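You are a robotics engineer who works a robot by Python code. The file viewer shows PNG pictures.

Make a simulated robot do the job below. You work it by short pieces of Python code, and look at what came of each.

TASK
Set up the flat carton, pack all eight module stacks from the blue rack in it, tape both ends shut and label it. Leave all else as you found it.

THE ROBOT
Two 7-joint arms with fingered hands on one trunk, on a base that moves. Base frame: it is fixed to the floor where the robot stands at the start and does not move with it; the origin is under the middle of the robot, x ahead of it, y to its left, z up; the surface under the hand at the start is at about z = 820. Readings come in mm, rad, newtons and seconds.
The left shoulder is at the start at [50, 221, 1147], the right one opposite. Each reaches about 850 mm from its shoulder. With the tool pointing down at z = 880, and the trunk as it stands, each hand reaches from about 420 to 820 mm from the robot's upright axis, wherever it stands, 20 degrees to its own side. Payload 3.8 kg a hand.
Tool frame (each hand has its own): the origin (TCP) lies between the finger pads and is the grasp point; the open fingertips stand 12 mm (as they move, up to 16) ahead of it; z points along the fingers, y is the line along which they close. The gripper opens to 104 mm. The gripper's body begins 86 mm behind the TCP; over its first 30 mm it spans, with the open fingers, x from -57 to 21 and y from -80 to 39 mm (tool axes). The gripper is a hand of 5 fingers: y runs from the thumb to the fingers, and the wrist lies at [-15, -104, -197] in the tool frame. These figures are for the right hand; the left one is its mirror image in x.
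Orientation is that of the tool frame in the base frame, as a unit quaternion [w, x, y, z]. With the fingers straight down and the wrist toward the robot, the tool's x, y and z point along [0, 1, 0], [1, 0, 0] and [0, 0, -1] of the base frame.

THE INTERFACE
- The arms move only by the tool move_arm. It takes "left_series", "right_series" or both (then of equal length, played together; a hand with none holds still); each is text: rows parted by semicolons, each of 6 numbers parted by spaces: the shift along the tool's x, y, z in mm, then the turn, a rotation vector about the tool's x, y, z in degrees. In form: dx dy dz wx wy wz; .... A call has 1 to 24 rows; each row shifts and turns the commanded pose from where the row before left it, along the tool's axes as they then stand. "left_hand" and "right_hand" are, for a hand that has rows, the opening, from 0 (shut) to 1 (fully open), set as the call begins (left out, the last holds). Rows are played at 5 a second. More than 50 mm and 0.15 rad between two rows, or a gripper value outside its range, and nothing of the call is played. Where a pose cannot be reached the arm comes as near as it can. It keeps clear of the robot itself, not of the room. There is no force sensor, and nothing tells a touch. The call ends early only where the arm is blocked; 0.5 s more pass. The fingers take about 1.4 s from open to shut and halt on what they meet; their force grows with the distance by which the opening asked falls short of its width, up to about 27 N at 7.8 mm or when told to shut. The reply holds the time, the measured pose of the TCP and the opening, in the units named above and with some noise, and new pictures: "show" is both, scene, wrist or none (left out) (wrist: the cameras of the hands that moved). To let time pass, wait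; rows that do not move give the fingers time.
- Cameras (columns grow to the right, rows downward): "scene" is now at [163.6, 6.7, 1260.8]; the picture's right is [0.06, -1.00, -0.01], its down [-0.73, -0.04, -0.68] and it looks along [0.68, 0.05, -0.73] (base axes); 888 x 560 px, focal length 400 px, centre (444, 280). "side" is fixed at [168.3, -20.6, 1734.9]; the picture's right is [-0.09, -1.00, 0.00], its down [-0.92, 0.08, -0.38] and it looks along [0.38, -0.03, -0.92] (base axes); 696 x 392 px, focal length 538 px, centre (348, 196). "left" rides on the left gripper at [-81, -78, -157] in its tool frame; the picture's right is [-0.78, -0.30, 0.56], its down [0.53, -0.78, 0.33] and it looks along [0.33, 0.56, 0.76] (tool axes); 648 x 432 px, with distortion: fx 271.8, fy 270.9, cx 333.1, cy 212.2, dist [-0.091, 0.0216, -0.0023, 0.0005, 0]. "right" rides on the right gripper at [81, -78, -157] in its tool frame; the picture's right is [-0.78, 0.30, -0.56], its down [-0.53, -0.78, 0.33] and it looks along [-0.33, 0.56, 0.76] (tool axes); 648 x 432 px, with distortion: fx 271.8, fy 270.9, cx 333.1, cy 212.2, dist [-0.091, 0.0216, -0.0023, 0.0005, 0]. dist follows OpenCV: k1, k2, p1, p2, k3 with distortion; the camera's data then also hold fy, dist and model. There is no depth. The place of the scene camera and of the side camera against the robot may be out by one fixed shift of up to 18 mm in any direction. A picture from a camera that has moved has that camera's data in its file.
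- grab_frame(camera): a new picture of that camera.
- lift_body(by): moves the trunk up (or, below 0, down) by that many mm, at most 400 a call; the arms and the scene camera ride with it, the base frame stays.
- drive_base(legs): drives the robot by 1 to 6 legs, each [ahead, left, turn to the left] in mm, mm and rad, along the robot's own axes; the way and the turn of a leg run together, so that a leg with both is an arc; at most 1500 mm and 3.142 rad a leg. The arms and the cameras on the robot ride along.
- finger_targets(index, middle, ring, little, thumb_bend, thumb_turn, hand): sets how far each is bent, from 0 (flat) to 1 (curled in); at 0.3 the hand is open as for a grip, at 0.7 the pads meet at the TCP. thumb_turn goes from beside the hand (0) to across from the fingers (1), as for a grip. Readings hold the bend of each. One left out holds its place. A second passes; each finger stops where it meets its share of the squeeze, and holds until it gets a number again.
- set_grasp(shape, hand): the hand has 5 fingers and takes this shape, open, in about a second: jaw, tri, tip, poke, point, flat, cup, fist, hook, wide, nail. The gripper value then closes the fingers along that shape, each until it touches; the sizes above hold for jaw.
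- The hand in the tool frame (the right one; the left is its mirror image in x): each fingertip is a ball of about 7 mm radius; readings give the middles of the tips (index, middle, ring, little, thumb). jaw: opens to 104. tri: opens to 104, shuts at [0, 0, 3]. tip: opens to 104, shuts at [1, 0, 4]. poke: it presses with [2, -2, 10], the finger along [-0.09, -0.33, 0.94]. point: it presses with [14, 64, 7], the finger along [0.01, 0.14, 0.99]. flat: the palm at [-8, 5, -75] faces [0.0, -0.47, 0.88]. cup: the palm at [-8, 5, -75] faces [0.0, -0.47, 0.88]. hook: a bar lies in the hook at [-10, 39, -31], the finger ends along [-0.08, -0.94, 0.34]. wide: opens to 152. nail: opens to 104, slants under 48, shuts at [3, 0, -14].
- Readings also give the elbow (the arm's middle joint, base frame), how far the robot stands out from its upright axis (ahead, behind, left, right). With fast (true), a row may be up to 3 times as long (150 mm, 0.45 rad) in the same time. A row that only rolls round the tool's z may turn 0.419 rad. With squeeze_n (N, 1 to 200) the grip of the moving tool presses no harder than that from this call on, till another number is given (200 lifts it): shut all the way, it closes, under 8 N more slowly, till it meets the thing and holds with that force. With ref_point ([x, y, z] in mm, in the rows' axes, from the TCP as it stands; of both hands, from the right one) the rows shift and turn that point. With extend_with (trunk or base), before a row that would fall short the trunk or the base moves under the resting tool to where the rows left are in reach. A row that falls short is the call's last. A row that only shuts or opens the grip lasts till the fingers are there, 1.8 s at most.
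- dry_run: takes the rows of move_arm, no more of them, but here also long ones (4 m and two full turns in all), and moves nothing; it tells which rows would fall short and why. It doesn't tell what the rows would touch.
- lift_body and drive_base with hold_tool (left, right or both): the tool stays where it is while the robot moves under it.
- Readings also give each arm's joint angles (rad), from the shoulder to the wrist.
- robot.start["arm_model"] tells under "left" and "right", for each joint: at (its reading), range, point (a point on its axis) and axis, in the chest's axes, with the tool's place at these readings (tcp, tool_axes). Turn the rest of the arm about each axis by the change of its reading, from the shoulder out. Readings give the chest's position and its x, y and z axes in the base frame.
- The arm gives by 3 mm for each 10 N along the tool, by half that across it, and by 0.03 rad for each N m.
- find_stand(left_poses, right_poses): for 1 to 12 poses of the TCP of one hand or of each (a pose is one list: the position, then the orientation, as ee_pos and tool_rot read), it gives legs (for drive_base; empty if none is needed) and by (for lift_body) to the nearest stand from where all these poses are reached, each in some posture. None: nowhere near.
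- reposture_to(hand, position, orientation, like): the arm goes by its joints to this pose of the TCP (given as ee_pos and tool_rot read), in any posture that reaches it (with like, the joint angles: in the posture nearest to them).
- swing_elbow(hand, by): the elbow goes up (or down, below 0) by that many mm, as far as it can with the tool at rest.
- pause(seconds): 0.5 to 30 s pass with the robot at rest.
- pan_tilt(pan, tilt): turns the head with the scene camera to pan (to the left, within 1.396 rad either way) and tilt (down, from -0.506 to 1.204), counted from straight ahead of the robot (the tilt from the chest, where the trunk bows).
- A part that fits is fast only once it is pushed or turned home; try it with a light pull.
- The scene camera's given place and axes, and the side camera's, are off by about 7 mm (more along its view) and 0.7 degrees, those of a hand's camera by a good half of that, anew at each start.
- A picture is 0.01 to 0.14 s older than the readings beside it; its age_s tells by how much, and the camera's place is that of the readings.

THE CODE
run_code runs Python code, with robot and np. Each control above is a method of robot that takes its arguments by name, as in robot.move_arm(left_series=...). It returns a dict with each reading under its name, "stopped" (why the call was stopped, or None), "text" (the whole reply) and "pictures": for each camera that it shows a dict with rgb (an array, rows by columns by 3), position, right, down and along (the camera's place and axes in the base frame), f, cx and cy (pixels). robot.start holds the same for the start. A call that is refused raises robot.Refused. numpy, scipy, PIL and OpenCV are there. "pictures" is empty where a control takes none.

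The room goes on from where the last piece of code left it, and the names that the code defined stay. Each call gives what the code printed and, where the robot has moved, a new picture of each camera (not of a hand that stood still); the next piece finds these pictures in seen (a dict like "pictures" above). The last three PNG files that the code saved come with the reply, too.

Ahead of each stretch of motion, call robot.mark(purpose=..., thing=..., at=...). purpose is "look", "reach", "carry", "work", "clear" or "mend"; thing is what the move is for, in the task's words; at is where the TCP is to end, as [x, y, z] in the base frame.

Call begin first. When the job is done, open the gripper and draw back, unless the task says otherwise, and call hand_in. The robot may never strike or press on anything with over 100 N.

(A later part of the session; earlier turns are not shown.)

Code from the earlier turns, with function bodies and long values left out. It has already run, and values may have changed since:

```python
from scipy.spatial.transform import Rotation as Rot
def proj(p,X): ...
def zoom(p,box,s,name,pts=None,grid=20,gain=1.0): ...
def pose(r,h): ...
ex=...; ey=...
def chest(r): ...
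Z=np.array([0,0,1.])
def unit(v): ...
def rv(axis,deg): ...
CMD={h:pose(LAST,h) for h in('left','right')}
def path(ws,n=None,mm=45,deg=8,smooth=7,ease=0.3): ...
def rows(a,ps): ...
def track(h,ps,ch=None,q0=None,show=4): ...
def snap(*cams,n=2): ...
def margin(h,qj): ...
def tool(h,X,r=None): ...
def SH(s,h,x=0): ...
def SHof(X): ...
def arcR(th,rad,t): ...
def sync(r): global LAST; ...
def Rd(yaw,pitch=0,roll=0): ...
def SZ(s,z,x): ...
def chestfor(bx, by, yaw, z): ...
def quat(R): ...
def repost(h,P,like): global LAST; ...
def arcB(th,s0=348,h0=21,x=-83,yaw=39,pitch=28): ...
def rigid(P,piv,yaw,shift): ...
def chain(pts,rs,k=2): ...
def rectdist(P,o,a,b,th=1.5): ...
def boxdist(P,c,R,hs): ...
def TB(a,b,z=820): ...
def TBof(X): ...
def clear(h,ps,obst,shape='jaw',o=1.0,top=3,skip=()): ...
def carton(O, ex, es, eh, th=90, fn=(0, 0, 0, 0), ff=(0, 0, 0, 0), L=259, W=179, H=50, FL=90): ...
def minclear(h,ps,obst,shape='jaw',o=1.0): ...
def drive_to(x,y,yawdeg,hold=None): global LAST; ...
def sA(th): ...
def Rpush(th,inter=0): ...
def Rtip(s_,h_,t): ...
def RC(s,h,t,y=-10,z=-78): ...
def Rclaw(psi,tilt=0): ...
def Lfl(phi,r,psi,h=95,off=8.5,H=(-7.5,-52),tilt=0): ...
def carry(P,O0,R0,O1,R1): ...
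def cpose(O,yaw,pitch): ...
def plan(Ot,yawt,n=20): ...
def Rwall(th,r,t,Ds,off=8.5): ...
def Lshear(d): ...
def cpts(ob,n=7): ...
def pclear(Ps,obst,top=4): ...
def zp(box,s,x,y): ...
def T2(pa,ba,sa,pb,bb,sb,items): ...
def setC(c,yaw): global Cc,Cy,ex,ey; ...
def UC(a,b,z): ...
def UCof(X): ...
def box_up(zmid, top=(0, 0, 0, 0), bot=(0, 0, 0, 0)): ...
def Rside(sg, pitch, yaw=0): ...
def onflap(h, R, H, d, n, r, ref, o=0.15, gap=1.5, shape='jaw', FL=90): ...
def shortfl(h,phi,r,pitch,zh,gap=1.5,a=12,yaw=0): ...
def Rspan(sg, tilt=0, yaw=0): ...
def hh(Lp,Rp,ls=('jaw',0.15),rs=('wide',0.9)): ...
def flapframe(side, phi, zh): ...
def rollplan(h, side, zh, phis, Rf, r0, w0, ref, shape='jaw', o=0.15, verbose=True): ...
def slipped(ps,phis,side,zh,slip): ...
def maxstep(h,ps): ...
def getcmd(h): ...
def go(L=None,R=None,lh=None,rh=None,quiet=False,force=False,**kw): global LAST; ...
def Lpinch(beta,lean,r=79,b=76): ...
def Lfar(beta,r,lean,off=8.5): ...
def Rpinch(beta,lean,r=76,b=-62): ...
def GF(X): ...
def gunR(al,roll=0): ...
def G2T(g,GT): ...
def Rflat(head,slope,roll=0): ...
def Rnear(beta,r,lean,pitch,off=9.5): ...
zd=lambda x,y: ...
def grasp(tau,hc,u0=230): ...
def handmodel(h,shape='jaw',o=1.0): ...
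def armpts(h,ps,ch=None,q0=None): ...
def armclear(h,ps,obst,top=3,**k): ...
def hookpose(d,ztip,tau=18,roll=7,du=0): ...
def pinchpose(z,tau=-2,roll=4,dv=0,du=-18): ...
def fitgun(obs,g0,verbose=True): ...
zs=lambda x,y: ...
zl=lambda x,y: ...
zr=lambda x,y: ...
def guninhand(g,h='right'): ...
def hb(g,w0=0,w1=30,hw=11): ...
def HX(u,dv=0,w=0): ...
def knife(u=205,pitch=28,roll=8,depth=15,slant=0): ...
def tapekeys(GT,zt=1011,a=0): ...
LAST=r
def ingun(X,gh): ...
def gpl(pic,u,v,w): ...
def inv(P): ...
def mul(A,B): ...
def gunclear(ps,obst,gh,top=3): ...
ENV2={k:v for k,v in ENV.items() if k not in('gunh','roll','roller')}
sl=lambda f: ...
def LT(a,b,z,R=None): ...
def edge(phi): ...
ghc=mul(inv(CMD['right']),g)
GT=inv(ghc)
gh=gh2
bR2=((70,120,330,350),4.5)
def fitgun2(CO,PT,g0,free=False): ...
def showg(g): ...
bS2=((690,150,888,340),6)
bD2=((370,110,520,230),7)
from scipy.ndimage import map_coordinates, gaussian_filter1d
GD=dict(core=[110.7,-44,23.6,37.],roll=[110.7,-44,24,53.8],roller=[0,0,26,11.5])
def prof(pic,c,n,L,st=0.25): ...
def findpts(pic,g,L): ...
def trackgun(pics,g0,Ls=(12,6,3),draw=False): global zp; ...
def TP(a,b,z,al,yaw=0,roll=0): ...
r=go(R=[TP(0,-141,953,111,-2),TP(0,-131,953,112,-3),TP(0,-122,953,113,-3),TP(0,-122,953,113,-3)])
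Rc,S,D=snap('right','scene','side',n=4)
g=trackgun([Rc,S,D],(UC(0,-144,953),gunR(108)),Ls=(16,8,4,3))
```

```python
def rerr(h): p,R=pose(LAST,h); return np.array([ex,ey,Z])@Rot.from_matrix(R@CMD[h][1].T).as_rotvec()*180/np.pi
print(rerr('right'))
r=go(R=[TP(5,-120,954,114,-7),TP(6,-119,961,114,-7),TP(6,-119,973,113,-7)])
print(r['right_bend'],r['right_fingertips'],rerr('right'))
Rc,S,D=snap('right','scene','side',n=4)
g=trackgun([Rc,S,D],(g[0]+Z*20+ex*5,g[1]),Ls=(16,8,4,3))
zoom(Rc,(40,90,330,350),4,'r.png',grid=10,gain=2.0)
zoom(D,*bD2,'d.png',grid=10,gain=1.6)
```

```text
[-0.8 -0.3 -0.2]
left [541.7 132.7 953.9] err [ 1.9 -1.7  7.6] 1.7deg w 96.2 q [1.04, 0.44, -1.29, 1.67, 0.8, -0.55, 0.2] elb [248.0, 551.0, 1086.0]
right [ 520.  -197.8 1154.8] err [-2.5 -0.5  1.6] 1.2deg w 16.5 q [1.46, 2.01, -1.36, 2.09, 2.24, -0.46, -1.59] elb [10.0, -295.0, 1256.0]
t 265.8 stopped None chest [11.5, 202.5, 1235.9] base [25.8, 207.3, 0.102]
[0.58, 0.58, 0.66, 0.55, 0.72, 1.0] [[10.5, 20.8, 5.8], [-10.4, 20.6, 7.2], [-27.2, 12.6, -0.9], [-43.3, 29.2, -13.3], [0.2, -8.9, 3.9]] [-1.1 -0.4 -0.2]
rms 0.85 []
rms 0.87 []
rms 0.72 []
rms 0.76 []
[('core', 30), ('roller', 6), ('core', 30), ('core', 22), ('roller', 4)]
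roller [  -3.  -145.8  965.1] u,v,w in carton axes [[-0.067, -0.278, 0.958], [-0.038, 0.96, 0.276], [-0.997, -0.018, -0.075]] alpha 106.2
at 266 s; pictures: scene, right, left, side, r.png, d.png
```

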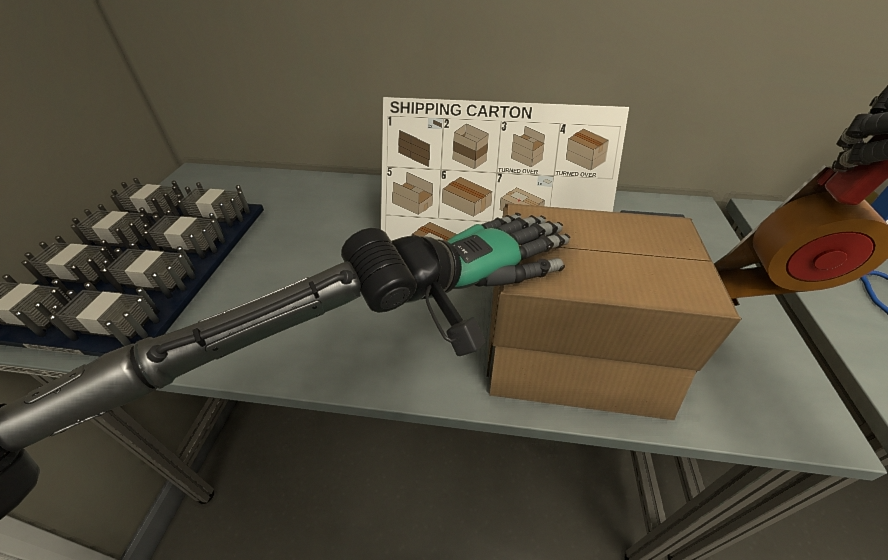

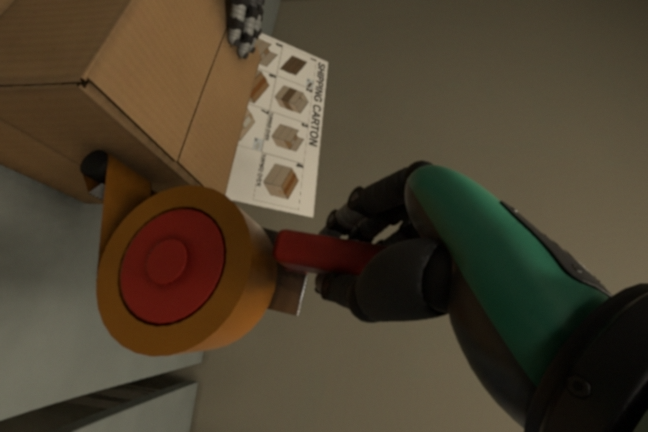

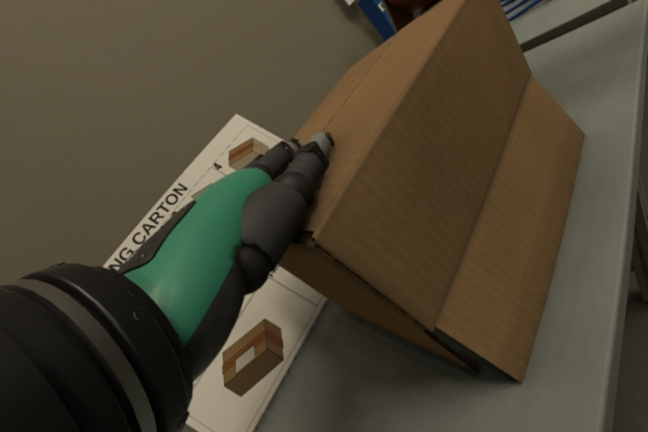

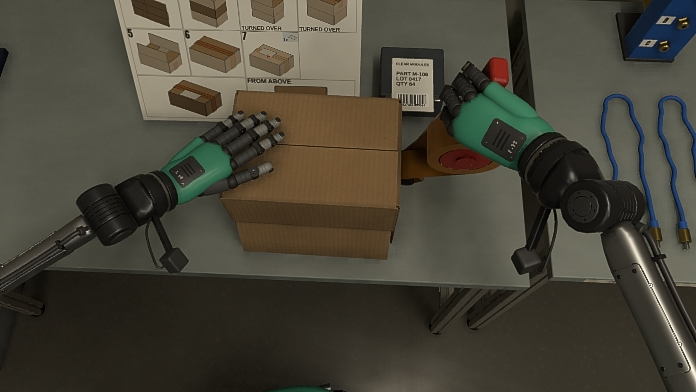

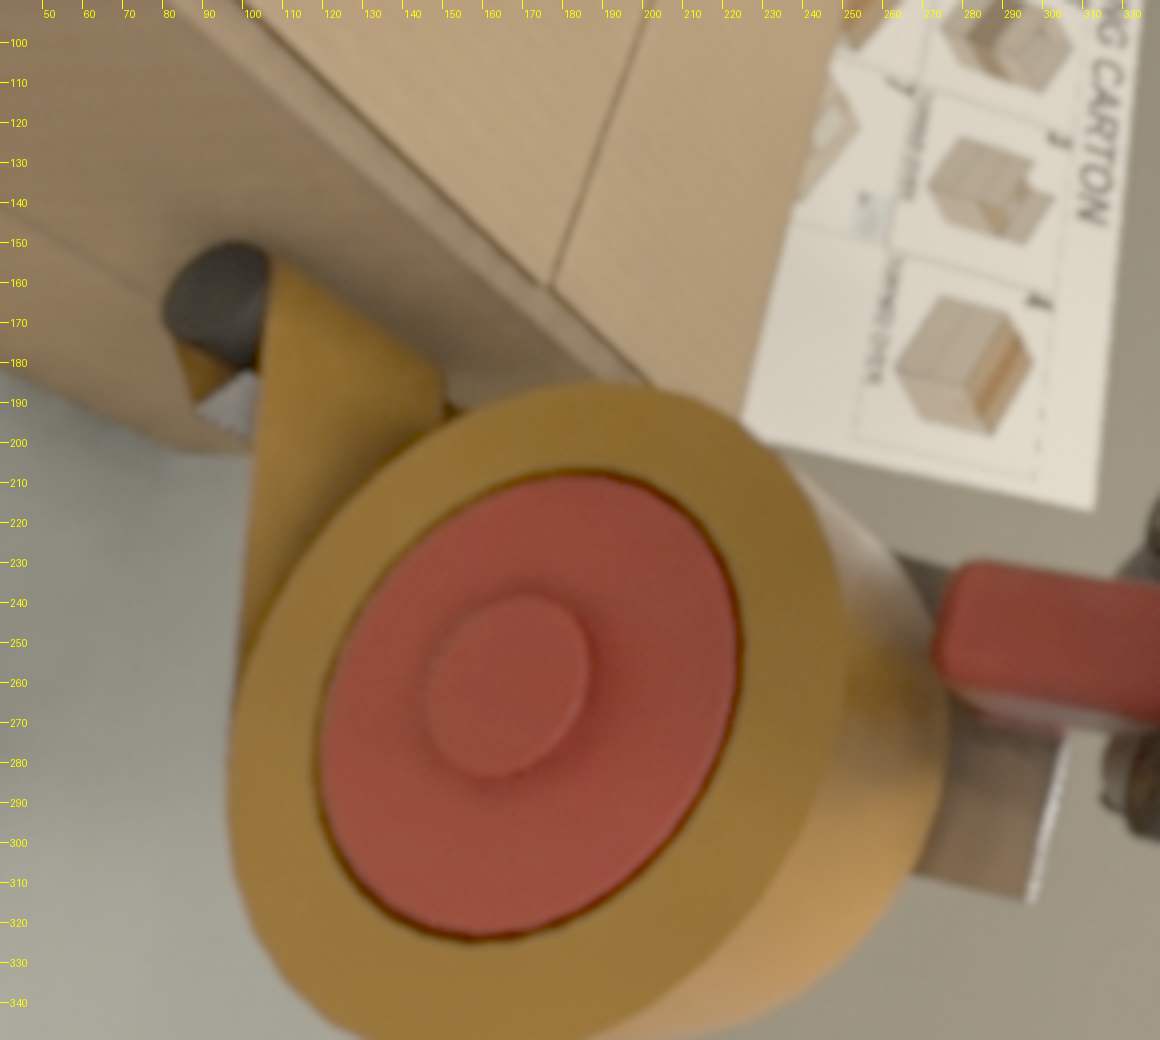

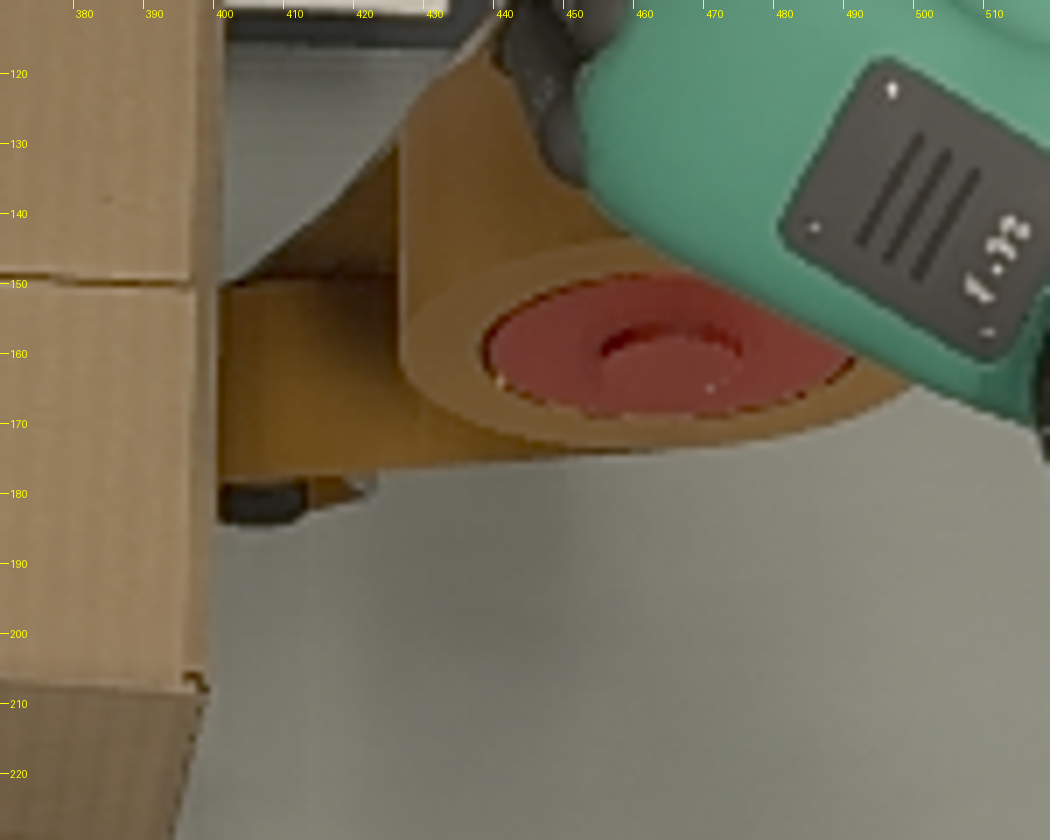

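```python
for alm in(140,155,170):
    ps_=path([CMD['right']]+[TP(5,-128,955,al,-5) for al in np.arange(120,alm+1,5)],smooth=1)
    print(alm); q,w,m=track('right',ps_,show=len(ps_)-1); print(w,m); 
    clear('right',ps_,{**ENV2},'jaw',0.3); armclear('right',ps_,ENV2); gunclear(ps_,ENV2,gh)
    print(robot.dry_run(right_series=rows(CMD['right'],ps_))['text'].split('\n')[0])
```

```text
140
right 0 [ 519.3 -221.4 1128.7] [1.69, 2.01, -1.63, 1.97, 2.51, -0.52, -1.89] e 0 0 elb [   6. -299. 1226.] wr [ 336. -305. 1225.]
right 3 [ 507.1 -276.6 1073.2] [2.28, 2.13, -2.21, 1.67, 2.81, -0.8, -2.18] e 0 0 elb [   6. -282. 1139.] wr [ 318. -388. 1117.]
0.010444366756818006 0.05550061282972241
right clear: [((220, 'cam', 3), 'table'), ((235, 'cam', 3), 'table2'), ((238, 'thumb', 3), 'label')]
right arm clear: [((252, 9, 3), 'table2'), ((254, 9, 3), 'table'), ((403, 9, 3), 'label')]
gun clear: [((113, 43, 3), 'table'), ((119, 62, 3), 'label'), ((134, 62, 3), 'disp')]
every row is in reach
155
right 0 [ 519.9 -216.9 1133.3] [1.65, 2.01, -1.59, 2.0, 2.46, -0.51, -1.84] e 0 0 elb [   7. -299. 1231.] wr [ 336. -298. 1232.]
right 6 [ 501.4 -300.9 1026.5] [2.66, 2.28, -2.46, 1.41, 2.79, -1.03, -2.17] e 0 0 elb [  28. -254. 1072.] wr [ 311. -418. 1030.]
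0.014723644422644766 0.05622266301624057
right clear: [((159, 'cam', 6), 'table'), ((159, 'wrist', 6), 'table2'), ((221, 'thumb', 6), 'label')]
right arm clear: [((167, 9, 6), 'table2'), ((179, 9, 6), 'table'), ((387, 9, 6), 'label')]
gun clear: [((83, 43, 6), 'table'), ((116, 62, 6), 'label'), ((131, 62, 6), 'disp')]
every row is in reach
170
right 0 [ 519.9 -217.3 1132.9] [1.66, 2.01, -1.59, 1.99, 2.46, -0.51, -1.84] e 0 0 elb [   7. -299. 1230.] wr [ 336. -299. 1231.]
right 8 [ 498.7 -312.6  974.9] [2.93, 2.45, -2.53, 1.15, 2.73, -1.23, -2.11] e 3 1 elb [  61. -216. 1022.] wr [ 305. -422.  941.]
1.0432565023310114 0.040000000000000036
right clear: [((72, 'wrist', 8), 'table2'), ((96, 'wrist', 8), 'table'), ((205, 'thumb', 8), 'disp')]
right arm clear: [((85, 9, 8), 'table2'), ((106, 9, 8), 'table'), ((376, 9, 8), 'label')]
gun clear: [((53, 46, 8), 'table'), ((113, 62, 8), 'label'), ((128, 62, 8), 'disp')]
every row is in reach
at 266 s; pictures: scene, side
```

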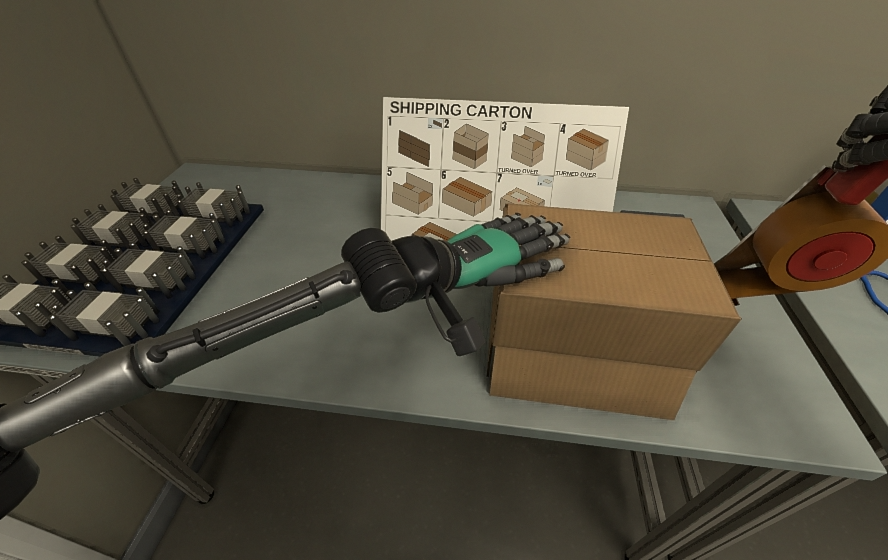

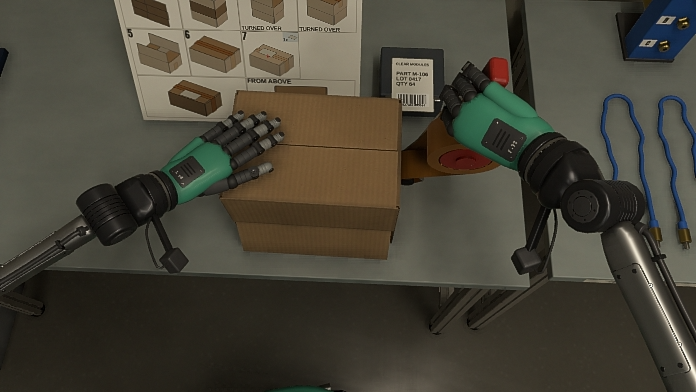

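```python
ps_=[TP(4,-134,966,115,-4),TP(2,-141,960,121,-2)]+[TP(2,-141,960+i*.5,al,0,1.5) for i,al in enumerate((128,135,142,149,155))]
robot.mark(purpose='mend',thing='tape on the carton bottom',at=ps_[-1][0].round().tolist())
r=go(R=ps_)
print(r['right_bend'],r['right_fingertips'],rerr('right'))
Rc,S,D=snap('right','scene','side',n=4)
g=trackgun([Rc,S,D],(UC(0,-146,953),gunR(152)),Ls=(20,10,4,3))
zoom(Rc,(40,90,330,350),4,'r.png',grid=10,gain=2.0)
```

```text
left [541.3 132.5 953.9] err [ 1.5 -1.9  7.6] 1.6deg w 0.0 q [1.04, 0.44, -1.29, 1.68, 0.8, -0.55, 0.2] elb [251.0, 552.0, 1086.0]
right [ 512.  -315.7 1034.8] err [-2.7  0.8  1.4] 0.5deg w 16.5 q [2.72, 2.12, -2.55, 1.23, 2.88, -1.15, -2.16] elb [58.0, -274.0, 1099.0]
t 267.7 stopped None chest [12.4, 204.3, 1234.1] base [25.8, 207.3, 0.104]
[0.57, 0.58, 0.66, 0.61, 0.72, 1.0] [[9.9, 21.9, 6.7], [-10.4, 20.6, 7.2], [-27.2, 12.6, -0.9], [-42.0, 22.2, -14.1], [0.1, -7.7, 4.0]] [-0.5 -0.  -0.1]
rms 0.5 []
rms 0.62 []
rms 0.54 []
rms 0.53 []
[('core', 30), ('roller', 8), ('core', 30), ('core', 30), ('roller', 7)]
roller [  -5.6 -149.3  944.5] u,v,w in carton axes [[-0.006, -0.87, 0.493], [-0.099, 0.492, 0.865], [-0.995, -0.044, -0.089]] alpha 150.4
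at 268 s; pictures: scene, right, left, side, r.png
```

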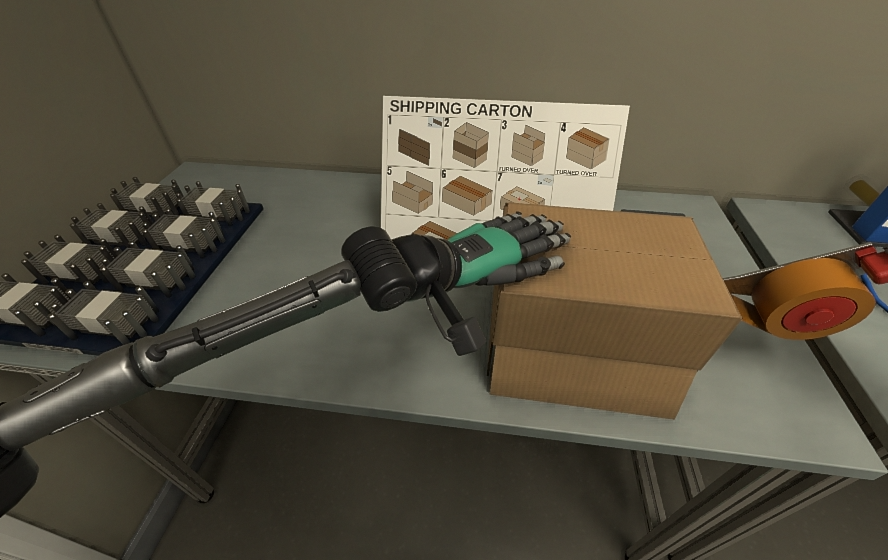

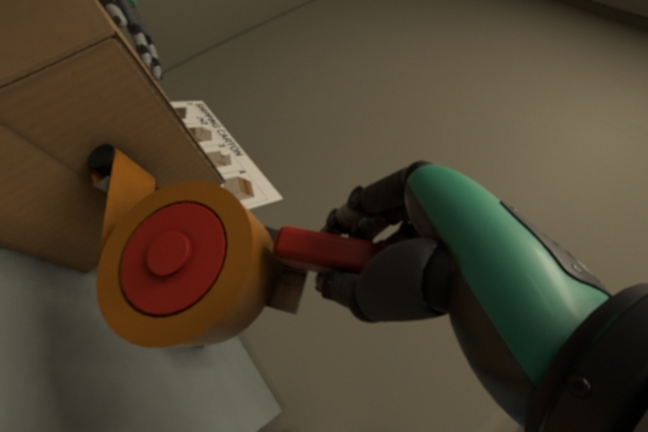

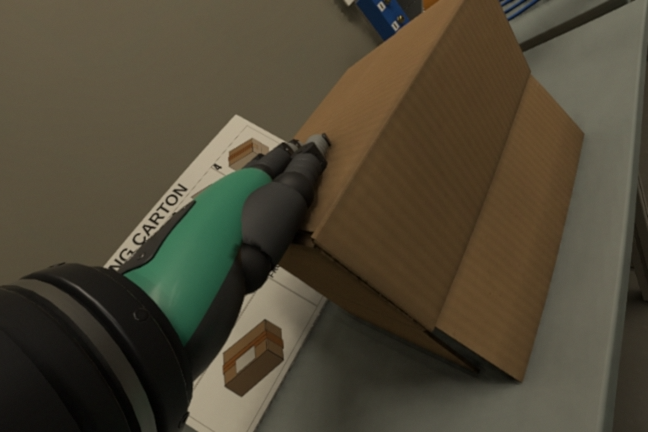

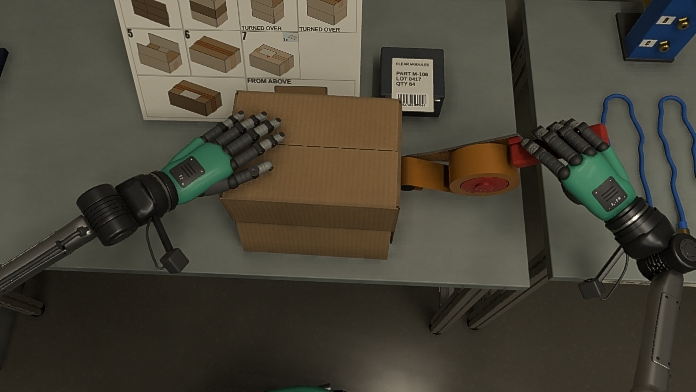

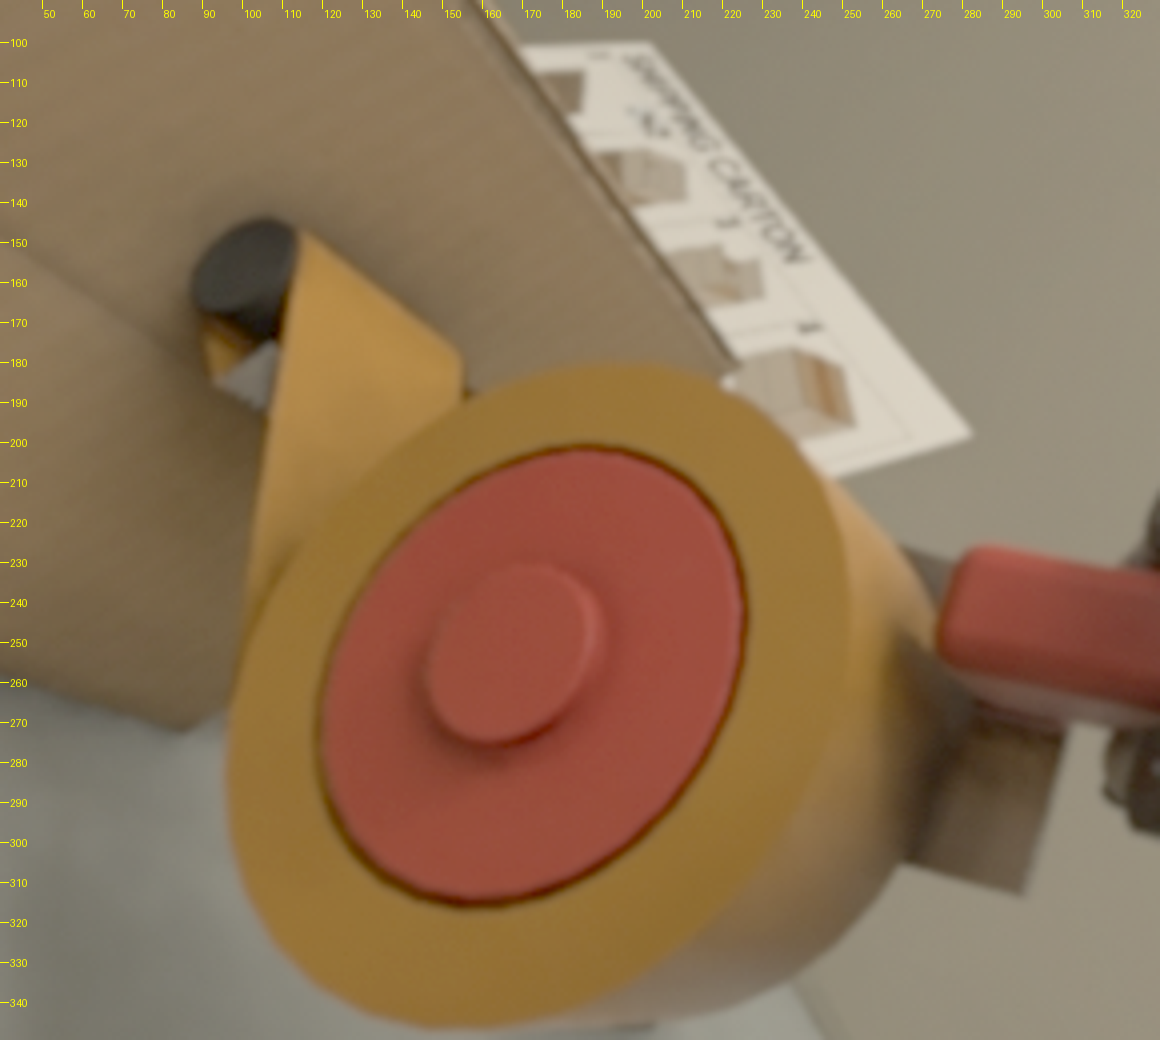

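```python
ps_=[TP(6,-137,969,155,-2,5),TP(7,-131,977,155,-2.5,6),TP(7,-125,985,155,-2.5,6),TP(7,-125,985,155,-2.5,6)]
robot.mark(purpose='work',thing='tape on the carton bottom',at=ps_[-1][0].round().tolist())
print(robot.dry_run(right_series=rows(CMD['right'],ps_))['text'].split('\n')[0])
r=go(R=ps_,force=True)
print(r['right_bend'],r['right_fingertips'],rerr('right'))
Rc,S,D=snap('right','scene','side',n=4)
g=trackgun([Rc,S,D],(UC(0,-144,955),gunR(146)),Ls=(20,10,4,3))
zoom(Rc,(40,90,330,350),4,'r.png',grid=10,gain=2.0)
```

```text
every row is in reach
left [542.2 133.  953.9] err [ 2.4 -1.4  7.6] 1.5deg w 96.1 q [1.04, 0.44, -1.29, 1.68, 0.8, -0.55, 0.2] elb [253.0, 551.0, 1086.0]
right [ 516.2 -302.7 1058.2] err [-3.  -1.5  2.4] 1.3deg w 16.5 q [2.67, 2.19, -2.4, 1.42, 2.68, -1.01, -1.94] elb [47.0, -266.0, 1092.0]
t 269.0 stopped None chest [12.2, 203.3, 1234.8] base [25.8, 207.3, 0.102]
[0.6, 0.59, 0.66, 0.62, 0.7, 1.0] [[10.3, 17.6, 4.7], [-10.7, 19.0, 6.6], [-27.2, 12.6, -0.9], [-41.8, 21.8, -14.3], [-2.0, -10.9, 3.9]] [-1.1 -0.2 -0.5]
rms 0.57 []
rms 0.53 []
rms 0.54 []
rms 0.54 []
[('core', 30), ('roller', 7), ('core', 30), ('core', 30), ('roller', 9)]
roller [  -6.1 -146.5  951.4] u,v,w in carton axes [[0.01, -0.829, 0.56], [-0.104, 0.556, 0.825], [-0.994, -0.066, -0.081]] alpha 146.0
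at 269 s; pictures: scene, right, left, side, r.png
```

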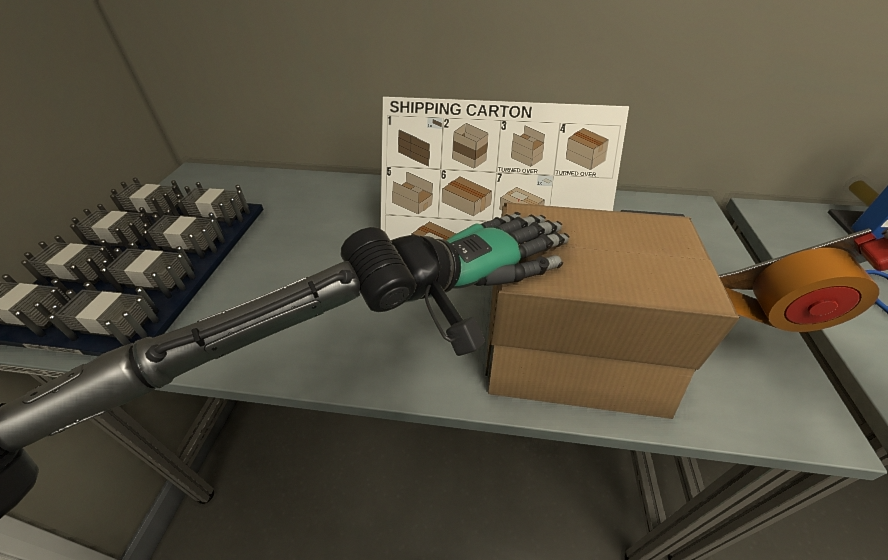

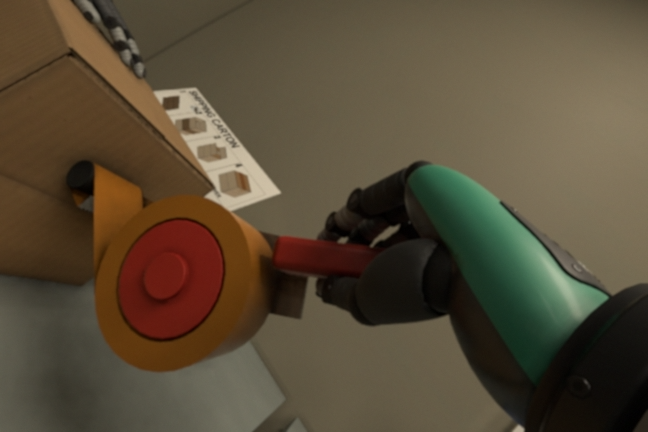

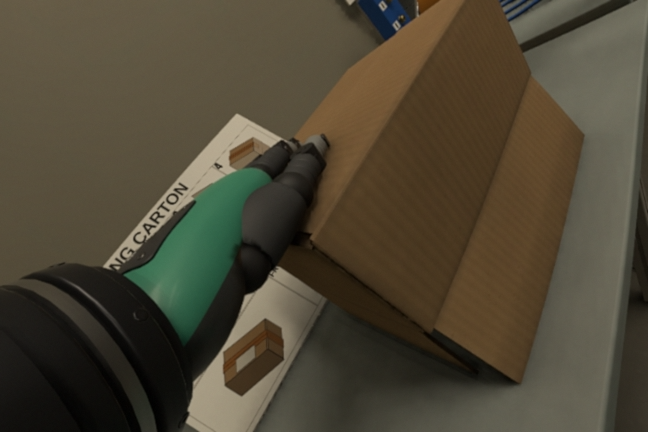

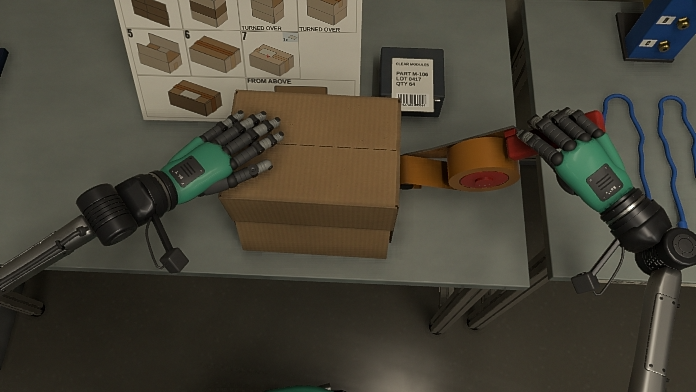

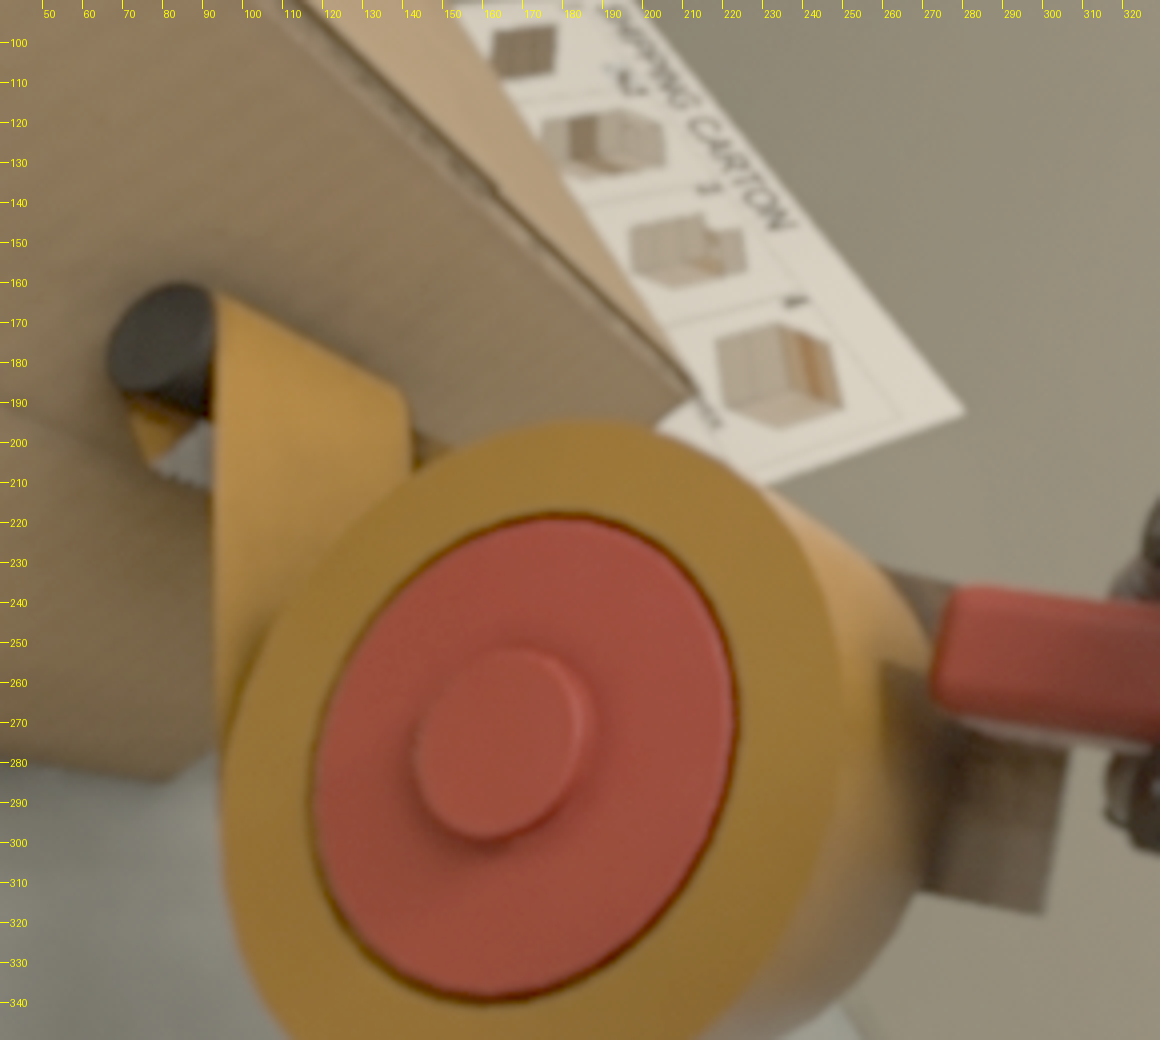

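```python
ch0=chest(LAST)
for lift in(0,-60,-120):
  for alm in(170,180,190):
    ps_=path([CMD['right']]+[TP(7,-128,975,al,-3,10) for al in np.arange(160,alm+1,5)],smooth=1)
    ch=(ch0[0]+Z*lift,ch0[1]); q,w,m=track('right',ps_,ch=ch,show=0); A=armpts('right',ps_,ch=ch)[-1]
    print(lift,alm,np.round(q,2).tolist(),round(w,2),round(m,2),'wrist',A[-1,:3].round(),'elb',A[3,:3].round())
    if lift==0:
        clear('right',ps_,{**ENV2},'jaw',0.3); gunclear(ps_,ENV2,gh,2)
        print(robot.dry_run(right_series=rows(CMD['right'],ps_))['text'].split('\n')[0])
```

```text
0 170 [2.91, 2.36, -2.52, 1.19, 2.65, -1.14, -1.87] 0.01 0.05 wrist [ 321. -433.  985.] elb [  66. -233. 1039.]
right clear: [((112, 'wrist', 2), 'table2'), ((136, 'wrist', 2), 'table'), ((205, 'thumb', 2), 'disp')]
gun clear: [((72, 46, 2), 'table'), ((120, 62, 2), 'label')]
every row is in reach
0 180 [2.93, 2.47, -2.53, 1.15, 2.71, -1.15, -1.88] 2.3 0.04 wrist [ 303. -416.  932.] elb [  60. -211. 1017.]
right clear: [((59, 'wrist', 3), 'table2'), ((84, 'wrist', 3), 'table'), ((195, 'idx', 3), 'label')]
gun clear: [((53, 49, 3), 'table'), ((118, 62, 3), 'label')]
every row is in reach
0 190 [2.93, 2.53, -2.53, 1.11, 2.75, -1.16, -1.84] 6.55 0.04 wrist [ 287. -406.  899.] elb [  56. -198. 1006.]
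right clear: [((18, 'wrist', 5), 'table2'), ((36, 'wrist', 5), 'table'), ((187, 'idx', 5), 'label')]
gun clear: [((35, 49, 5), 'table'), ((96, 90, 5), 'table2')]
right hand would fall short: row 5, 6 (row 5: joint 1, 3 at its end (1 is at the shoulder); short by 20.0 mm and 0.105 rad; another posture of the arm reaches the last pose; with extend_with the robot looks for a place from which the rows are in reach)
-60 170 [2.78, 2.29, -2.43, 1.34, 2.71, -1.04, -1.78] 0.01 0.14 wrist [ 321. -433.  985.] elb [  49. -250. 1002.]
-60 180 [2.88, 2.41, -2.47, 1.27, 2.73, -1.09, -1.78] 0.01 0.08 wrist [ 312. -423.  925.] elb [  54. -223.  970.]
-60 190 [2.93, 2.5, -2.53, 1.19, 2.82, -1.12, -1.81] 0.25 0.04 wrist [ 306. -402.  867.] elb [  57. -203.  950.]
-120 170 [2.69, 2.22, -2.31, 1.45, 2.73, -0.97, -1.67] 0.01 0.13 wrist [ 321. -433.  985.] elb [  40. -263.  964.]
-120 180 [2.78, 2.36, -2.38, 1.41, 2.76, -0.98, -1.68] 0.01 0.1 wrist [ 312. -423.  925.] elb [  40. -238.  928.]
-120 190 [2.87, 2.51, -2.41, 1.38, 2.76, -1.01, -1.67] 0.01 0.06 wrist [ 306. -403.  867.] elb [  44. -206.  894.]
at 269 s; pictures: scene, side
```

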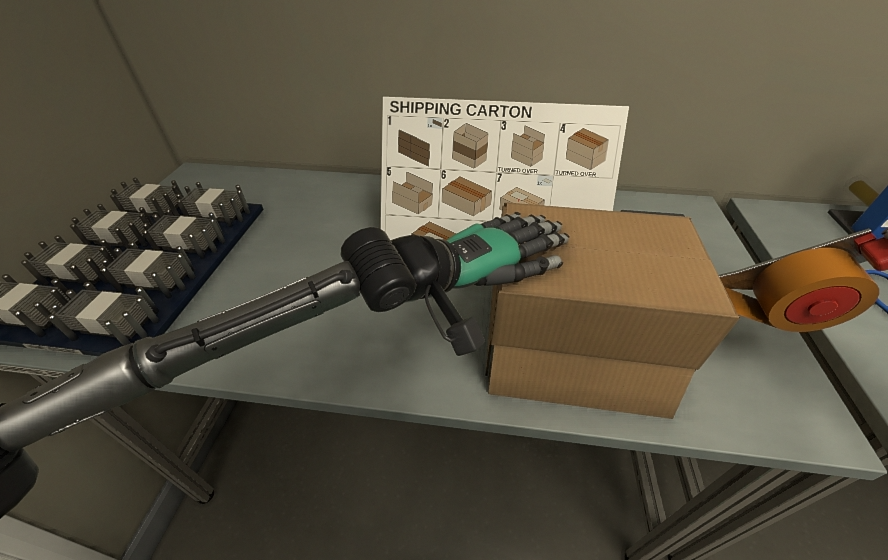

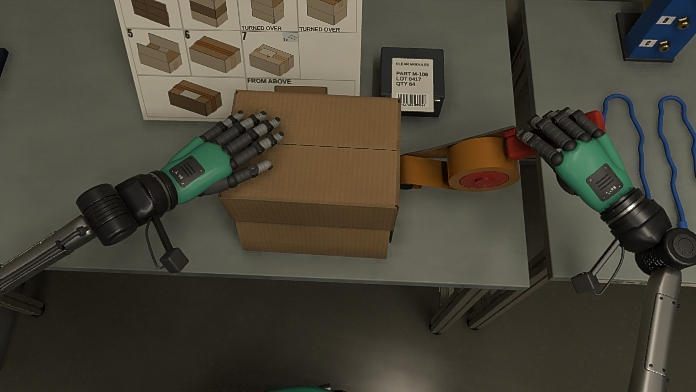

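```python
def relock(g):
    global GT; GT=inv(mul(inv(CMD['right']),g))
relock(g)
ps_=[TP(-5,-146,952,151,2.5,-3),TP(-3,-145,953,157,1,-2),TP(-2,-143.5,954,163,0,-1),TP(-1,-142,955,168,0,0),TP(-1,-141,955,168,0,0)]
print(maxstep('right',ps_)); print(robot.dry_run(right_series=rows(CMD['right'],ps_))['text'].split('\n')[0]); clear('right',ps_,{**ENV2},'jaw',0.3)
print(ps_[-1][0]+ps_[-1][1]@[-15,-104,-197])
```

```text
(np.float64(19.7), np.float64(6.2))
every row is in reach
right clear: [((93, 'wrist', 4), 'table2'), ((122, 'wrist', 4), 'table'), ((199, 'thumb', 4), 'disp')]
[ 328.5 -438.6  966.8]
at 269 s; pictures: scene, side
```

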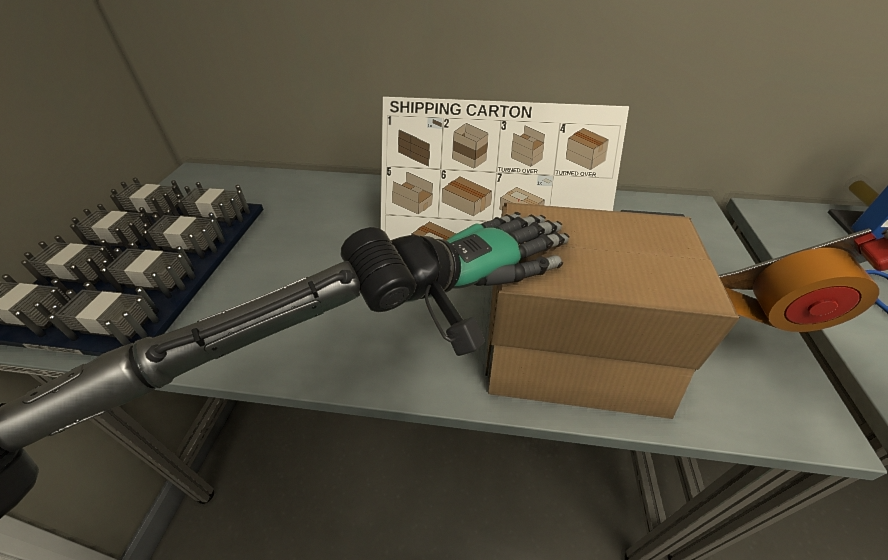

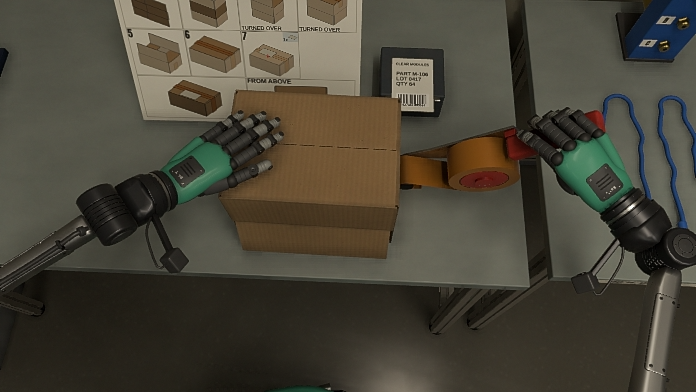

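```python
r=go(R=ps_,force=True)
print(r['right_bend'],r['right_fingertips'],rerr('right'))
Rc,S,D=snap('right','scene','side',n=4)
g=trackgun([Rc,S,D],(UC(-1,-144,955),gunR(168)),Ls=(20,10,4,3))
zoom(Rc,(20,90,330,350),4,'r.png',grid=10,gain=2.0)
```

```text
left [542.  134.3 955.1] err [ 2.2 -0.1  8.8] 1.8deg w 0.0 q [1.04, 0.44, -1.29, 1.67, 0.8, -0.54, 0.2] elb [252.0, 552.0, 1089.0]
right [ 513.7 -325.1  990.2] err [-4.7 -2.1  2.9] 1.5deg w 16.5 q [2.96, 2.35, -2.55, 1.11, 2.69, -1.16, -1.83] elb [76.0, -228.0, 1040.0]
t 270.5 stopped None chest [11.8, 203.4, 1234.6] base [25.9, 207.3, 0.102]
[0.6, 0.6, 0.66, 0.62, 0.7, 1.0] [[10.3, 17.6, 4.7], [-10.9, 17.7, 6.7], [-27.2, 12.6, -0.9], [-40.9, 20.9, -14.2], [-2.0, -10.9, 3.9]] [-1.3 -0.1 -0.7]
rms 1.22 []
rms 0.49 []
rms 0.53 []
rms 0.53 []
[('core', 30), ('roller', 8), ('core', 30), ('core', 30), ('roller', 7)]
roller [  -3.5 -143.2  953.7] u,v,w in carton axes [[0.014, -0.976, 0.218], [-0.018, 0.217, 0.976], [-1.0, -0.018, -0.014]] alpha 167.4
at 270 s; pictures: scene, right, left, side, r.png
```

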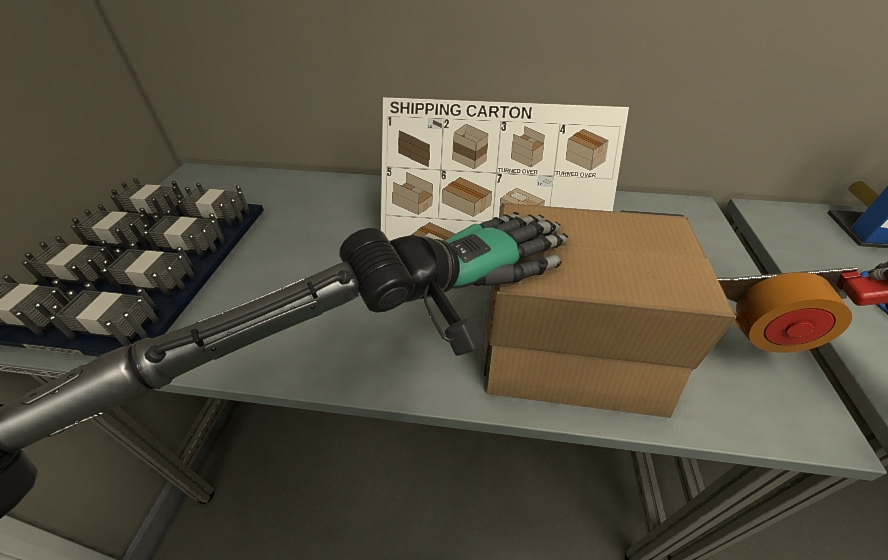

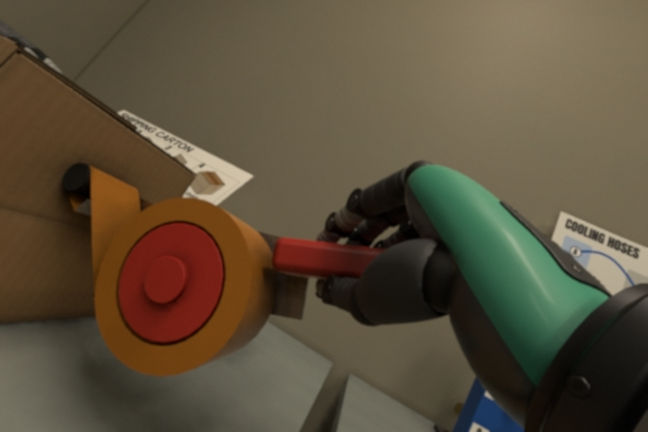

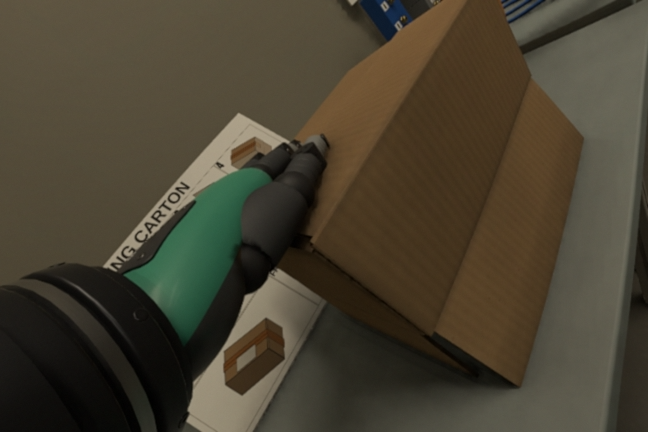

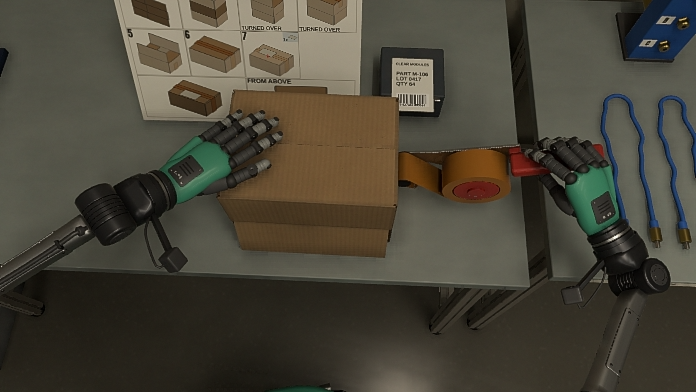

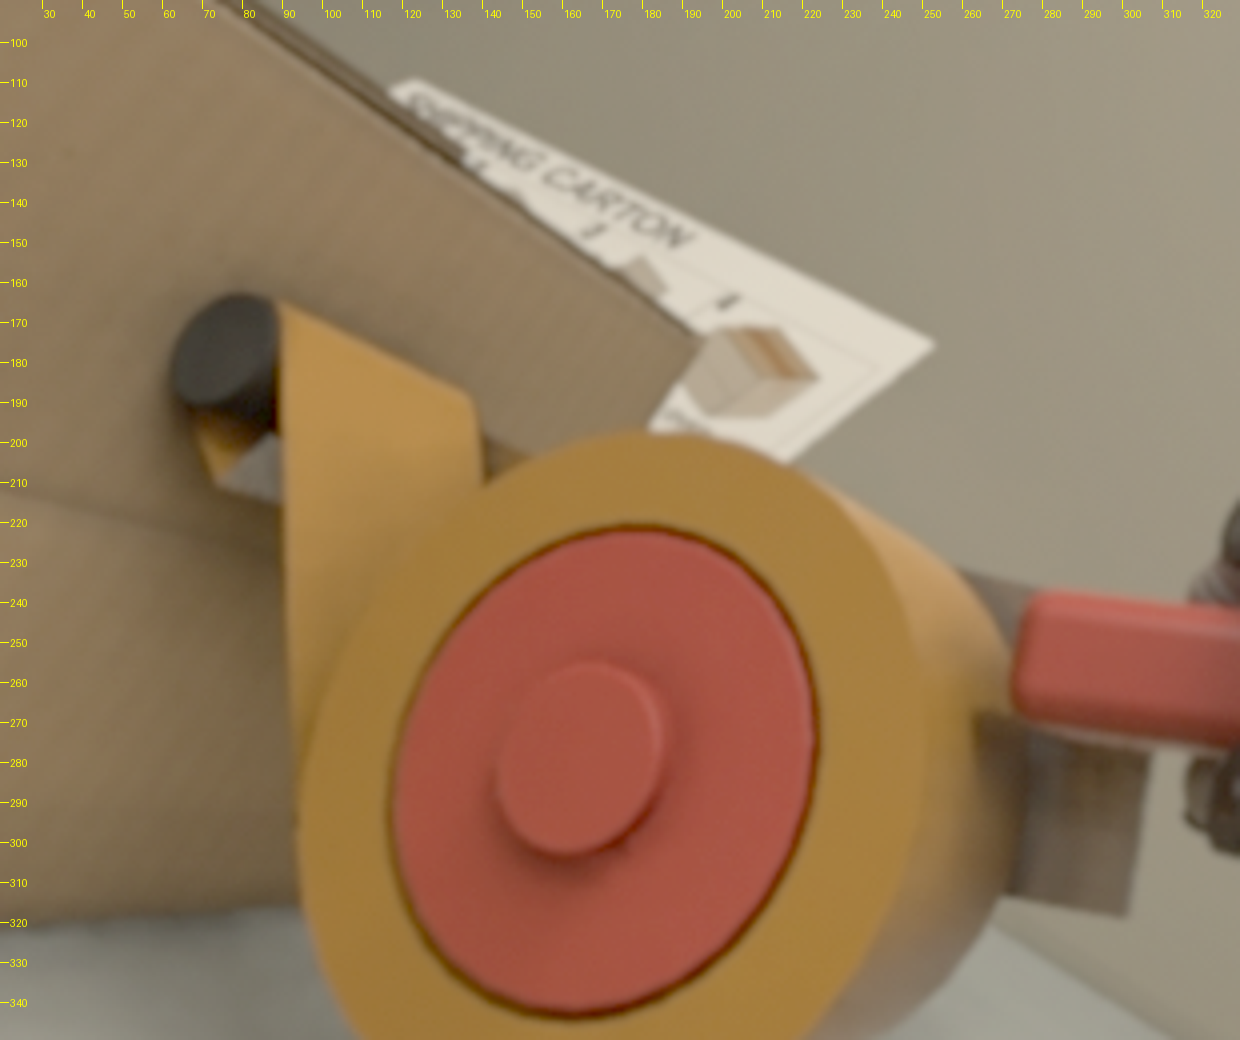

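```python
ps_=[TP(0,-140.5,961,168,0,0),TP(1,-140.5,969,168,0,0),TP(1,-140.5,977,168,0,0)]
r=go(R=ps_,force=True)
print(r['right_bend'],r['right_fingertips'],rerr('right'))
Rc,S,D=snap('right','scene','side',n=4)
g=trackgun([Rc,S,D],(UC(-1,-143,975),gunR(167)),Ls=(20,10,4,3))
zoom(Rc,(20,90,330,350),4,'r.png',grid=10,gain=2.0)
```

```text
left [542.2 134.5 955. ] err [2.4 0.1 8.7] 2.0deg w 96.2 q [1.03, 0.44, -1.29, 1.67, 0.79, -0.54, 0.21] elb [251.0, 552.0, 1084.0]
right [ 516.8 -324.2 1011.3] err [-3.7 -1.4  2. ] 1.4deg w 16.5 q [2.95, 2.34, -2.52, 1.15, 2.68, -1.13, -1.78] elb [74.0, -236.0, 1044.0]
t 271.6 stopped None chest [11.9, 203.3, 1234.6] base [25.8, 207.3, 0.102]
[0.6, 0.6, 0.66, 0.62, 0.7, 1.0] [[10.3, 17.6, 4.7], [-10.9, 17.7, 6.7], [-27.2, 12.6, -0.9], [-40.9, 20.9, -14.2], [-2.0, -10.9, 3.9]] [-1.3 -0.2 -0.3]
rms 0.74 []
rms 0.75 []
rms 0.75 []
rms 0.76 []
[('core', 30), ('roller', 8), ('core', 30), ('core', 30), ('roller', 10)]
roller [  -0.4 -142.   976. ] u,v,w in carton axes [[0.008, -0.975, 0.222], [-0.026, 0.222, 0.975], [-1.0, -0.013, -0.024]] alpha 167.2
at 272 s; pictures: scene, right, left, side, r.png
```

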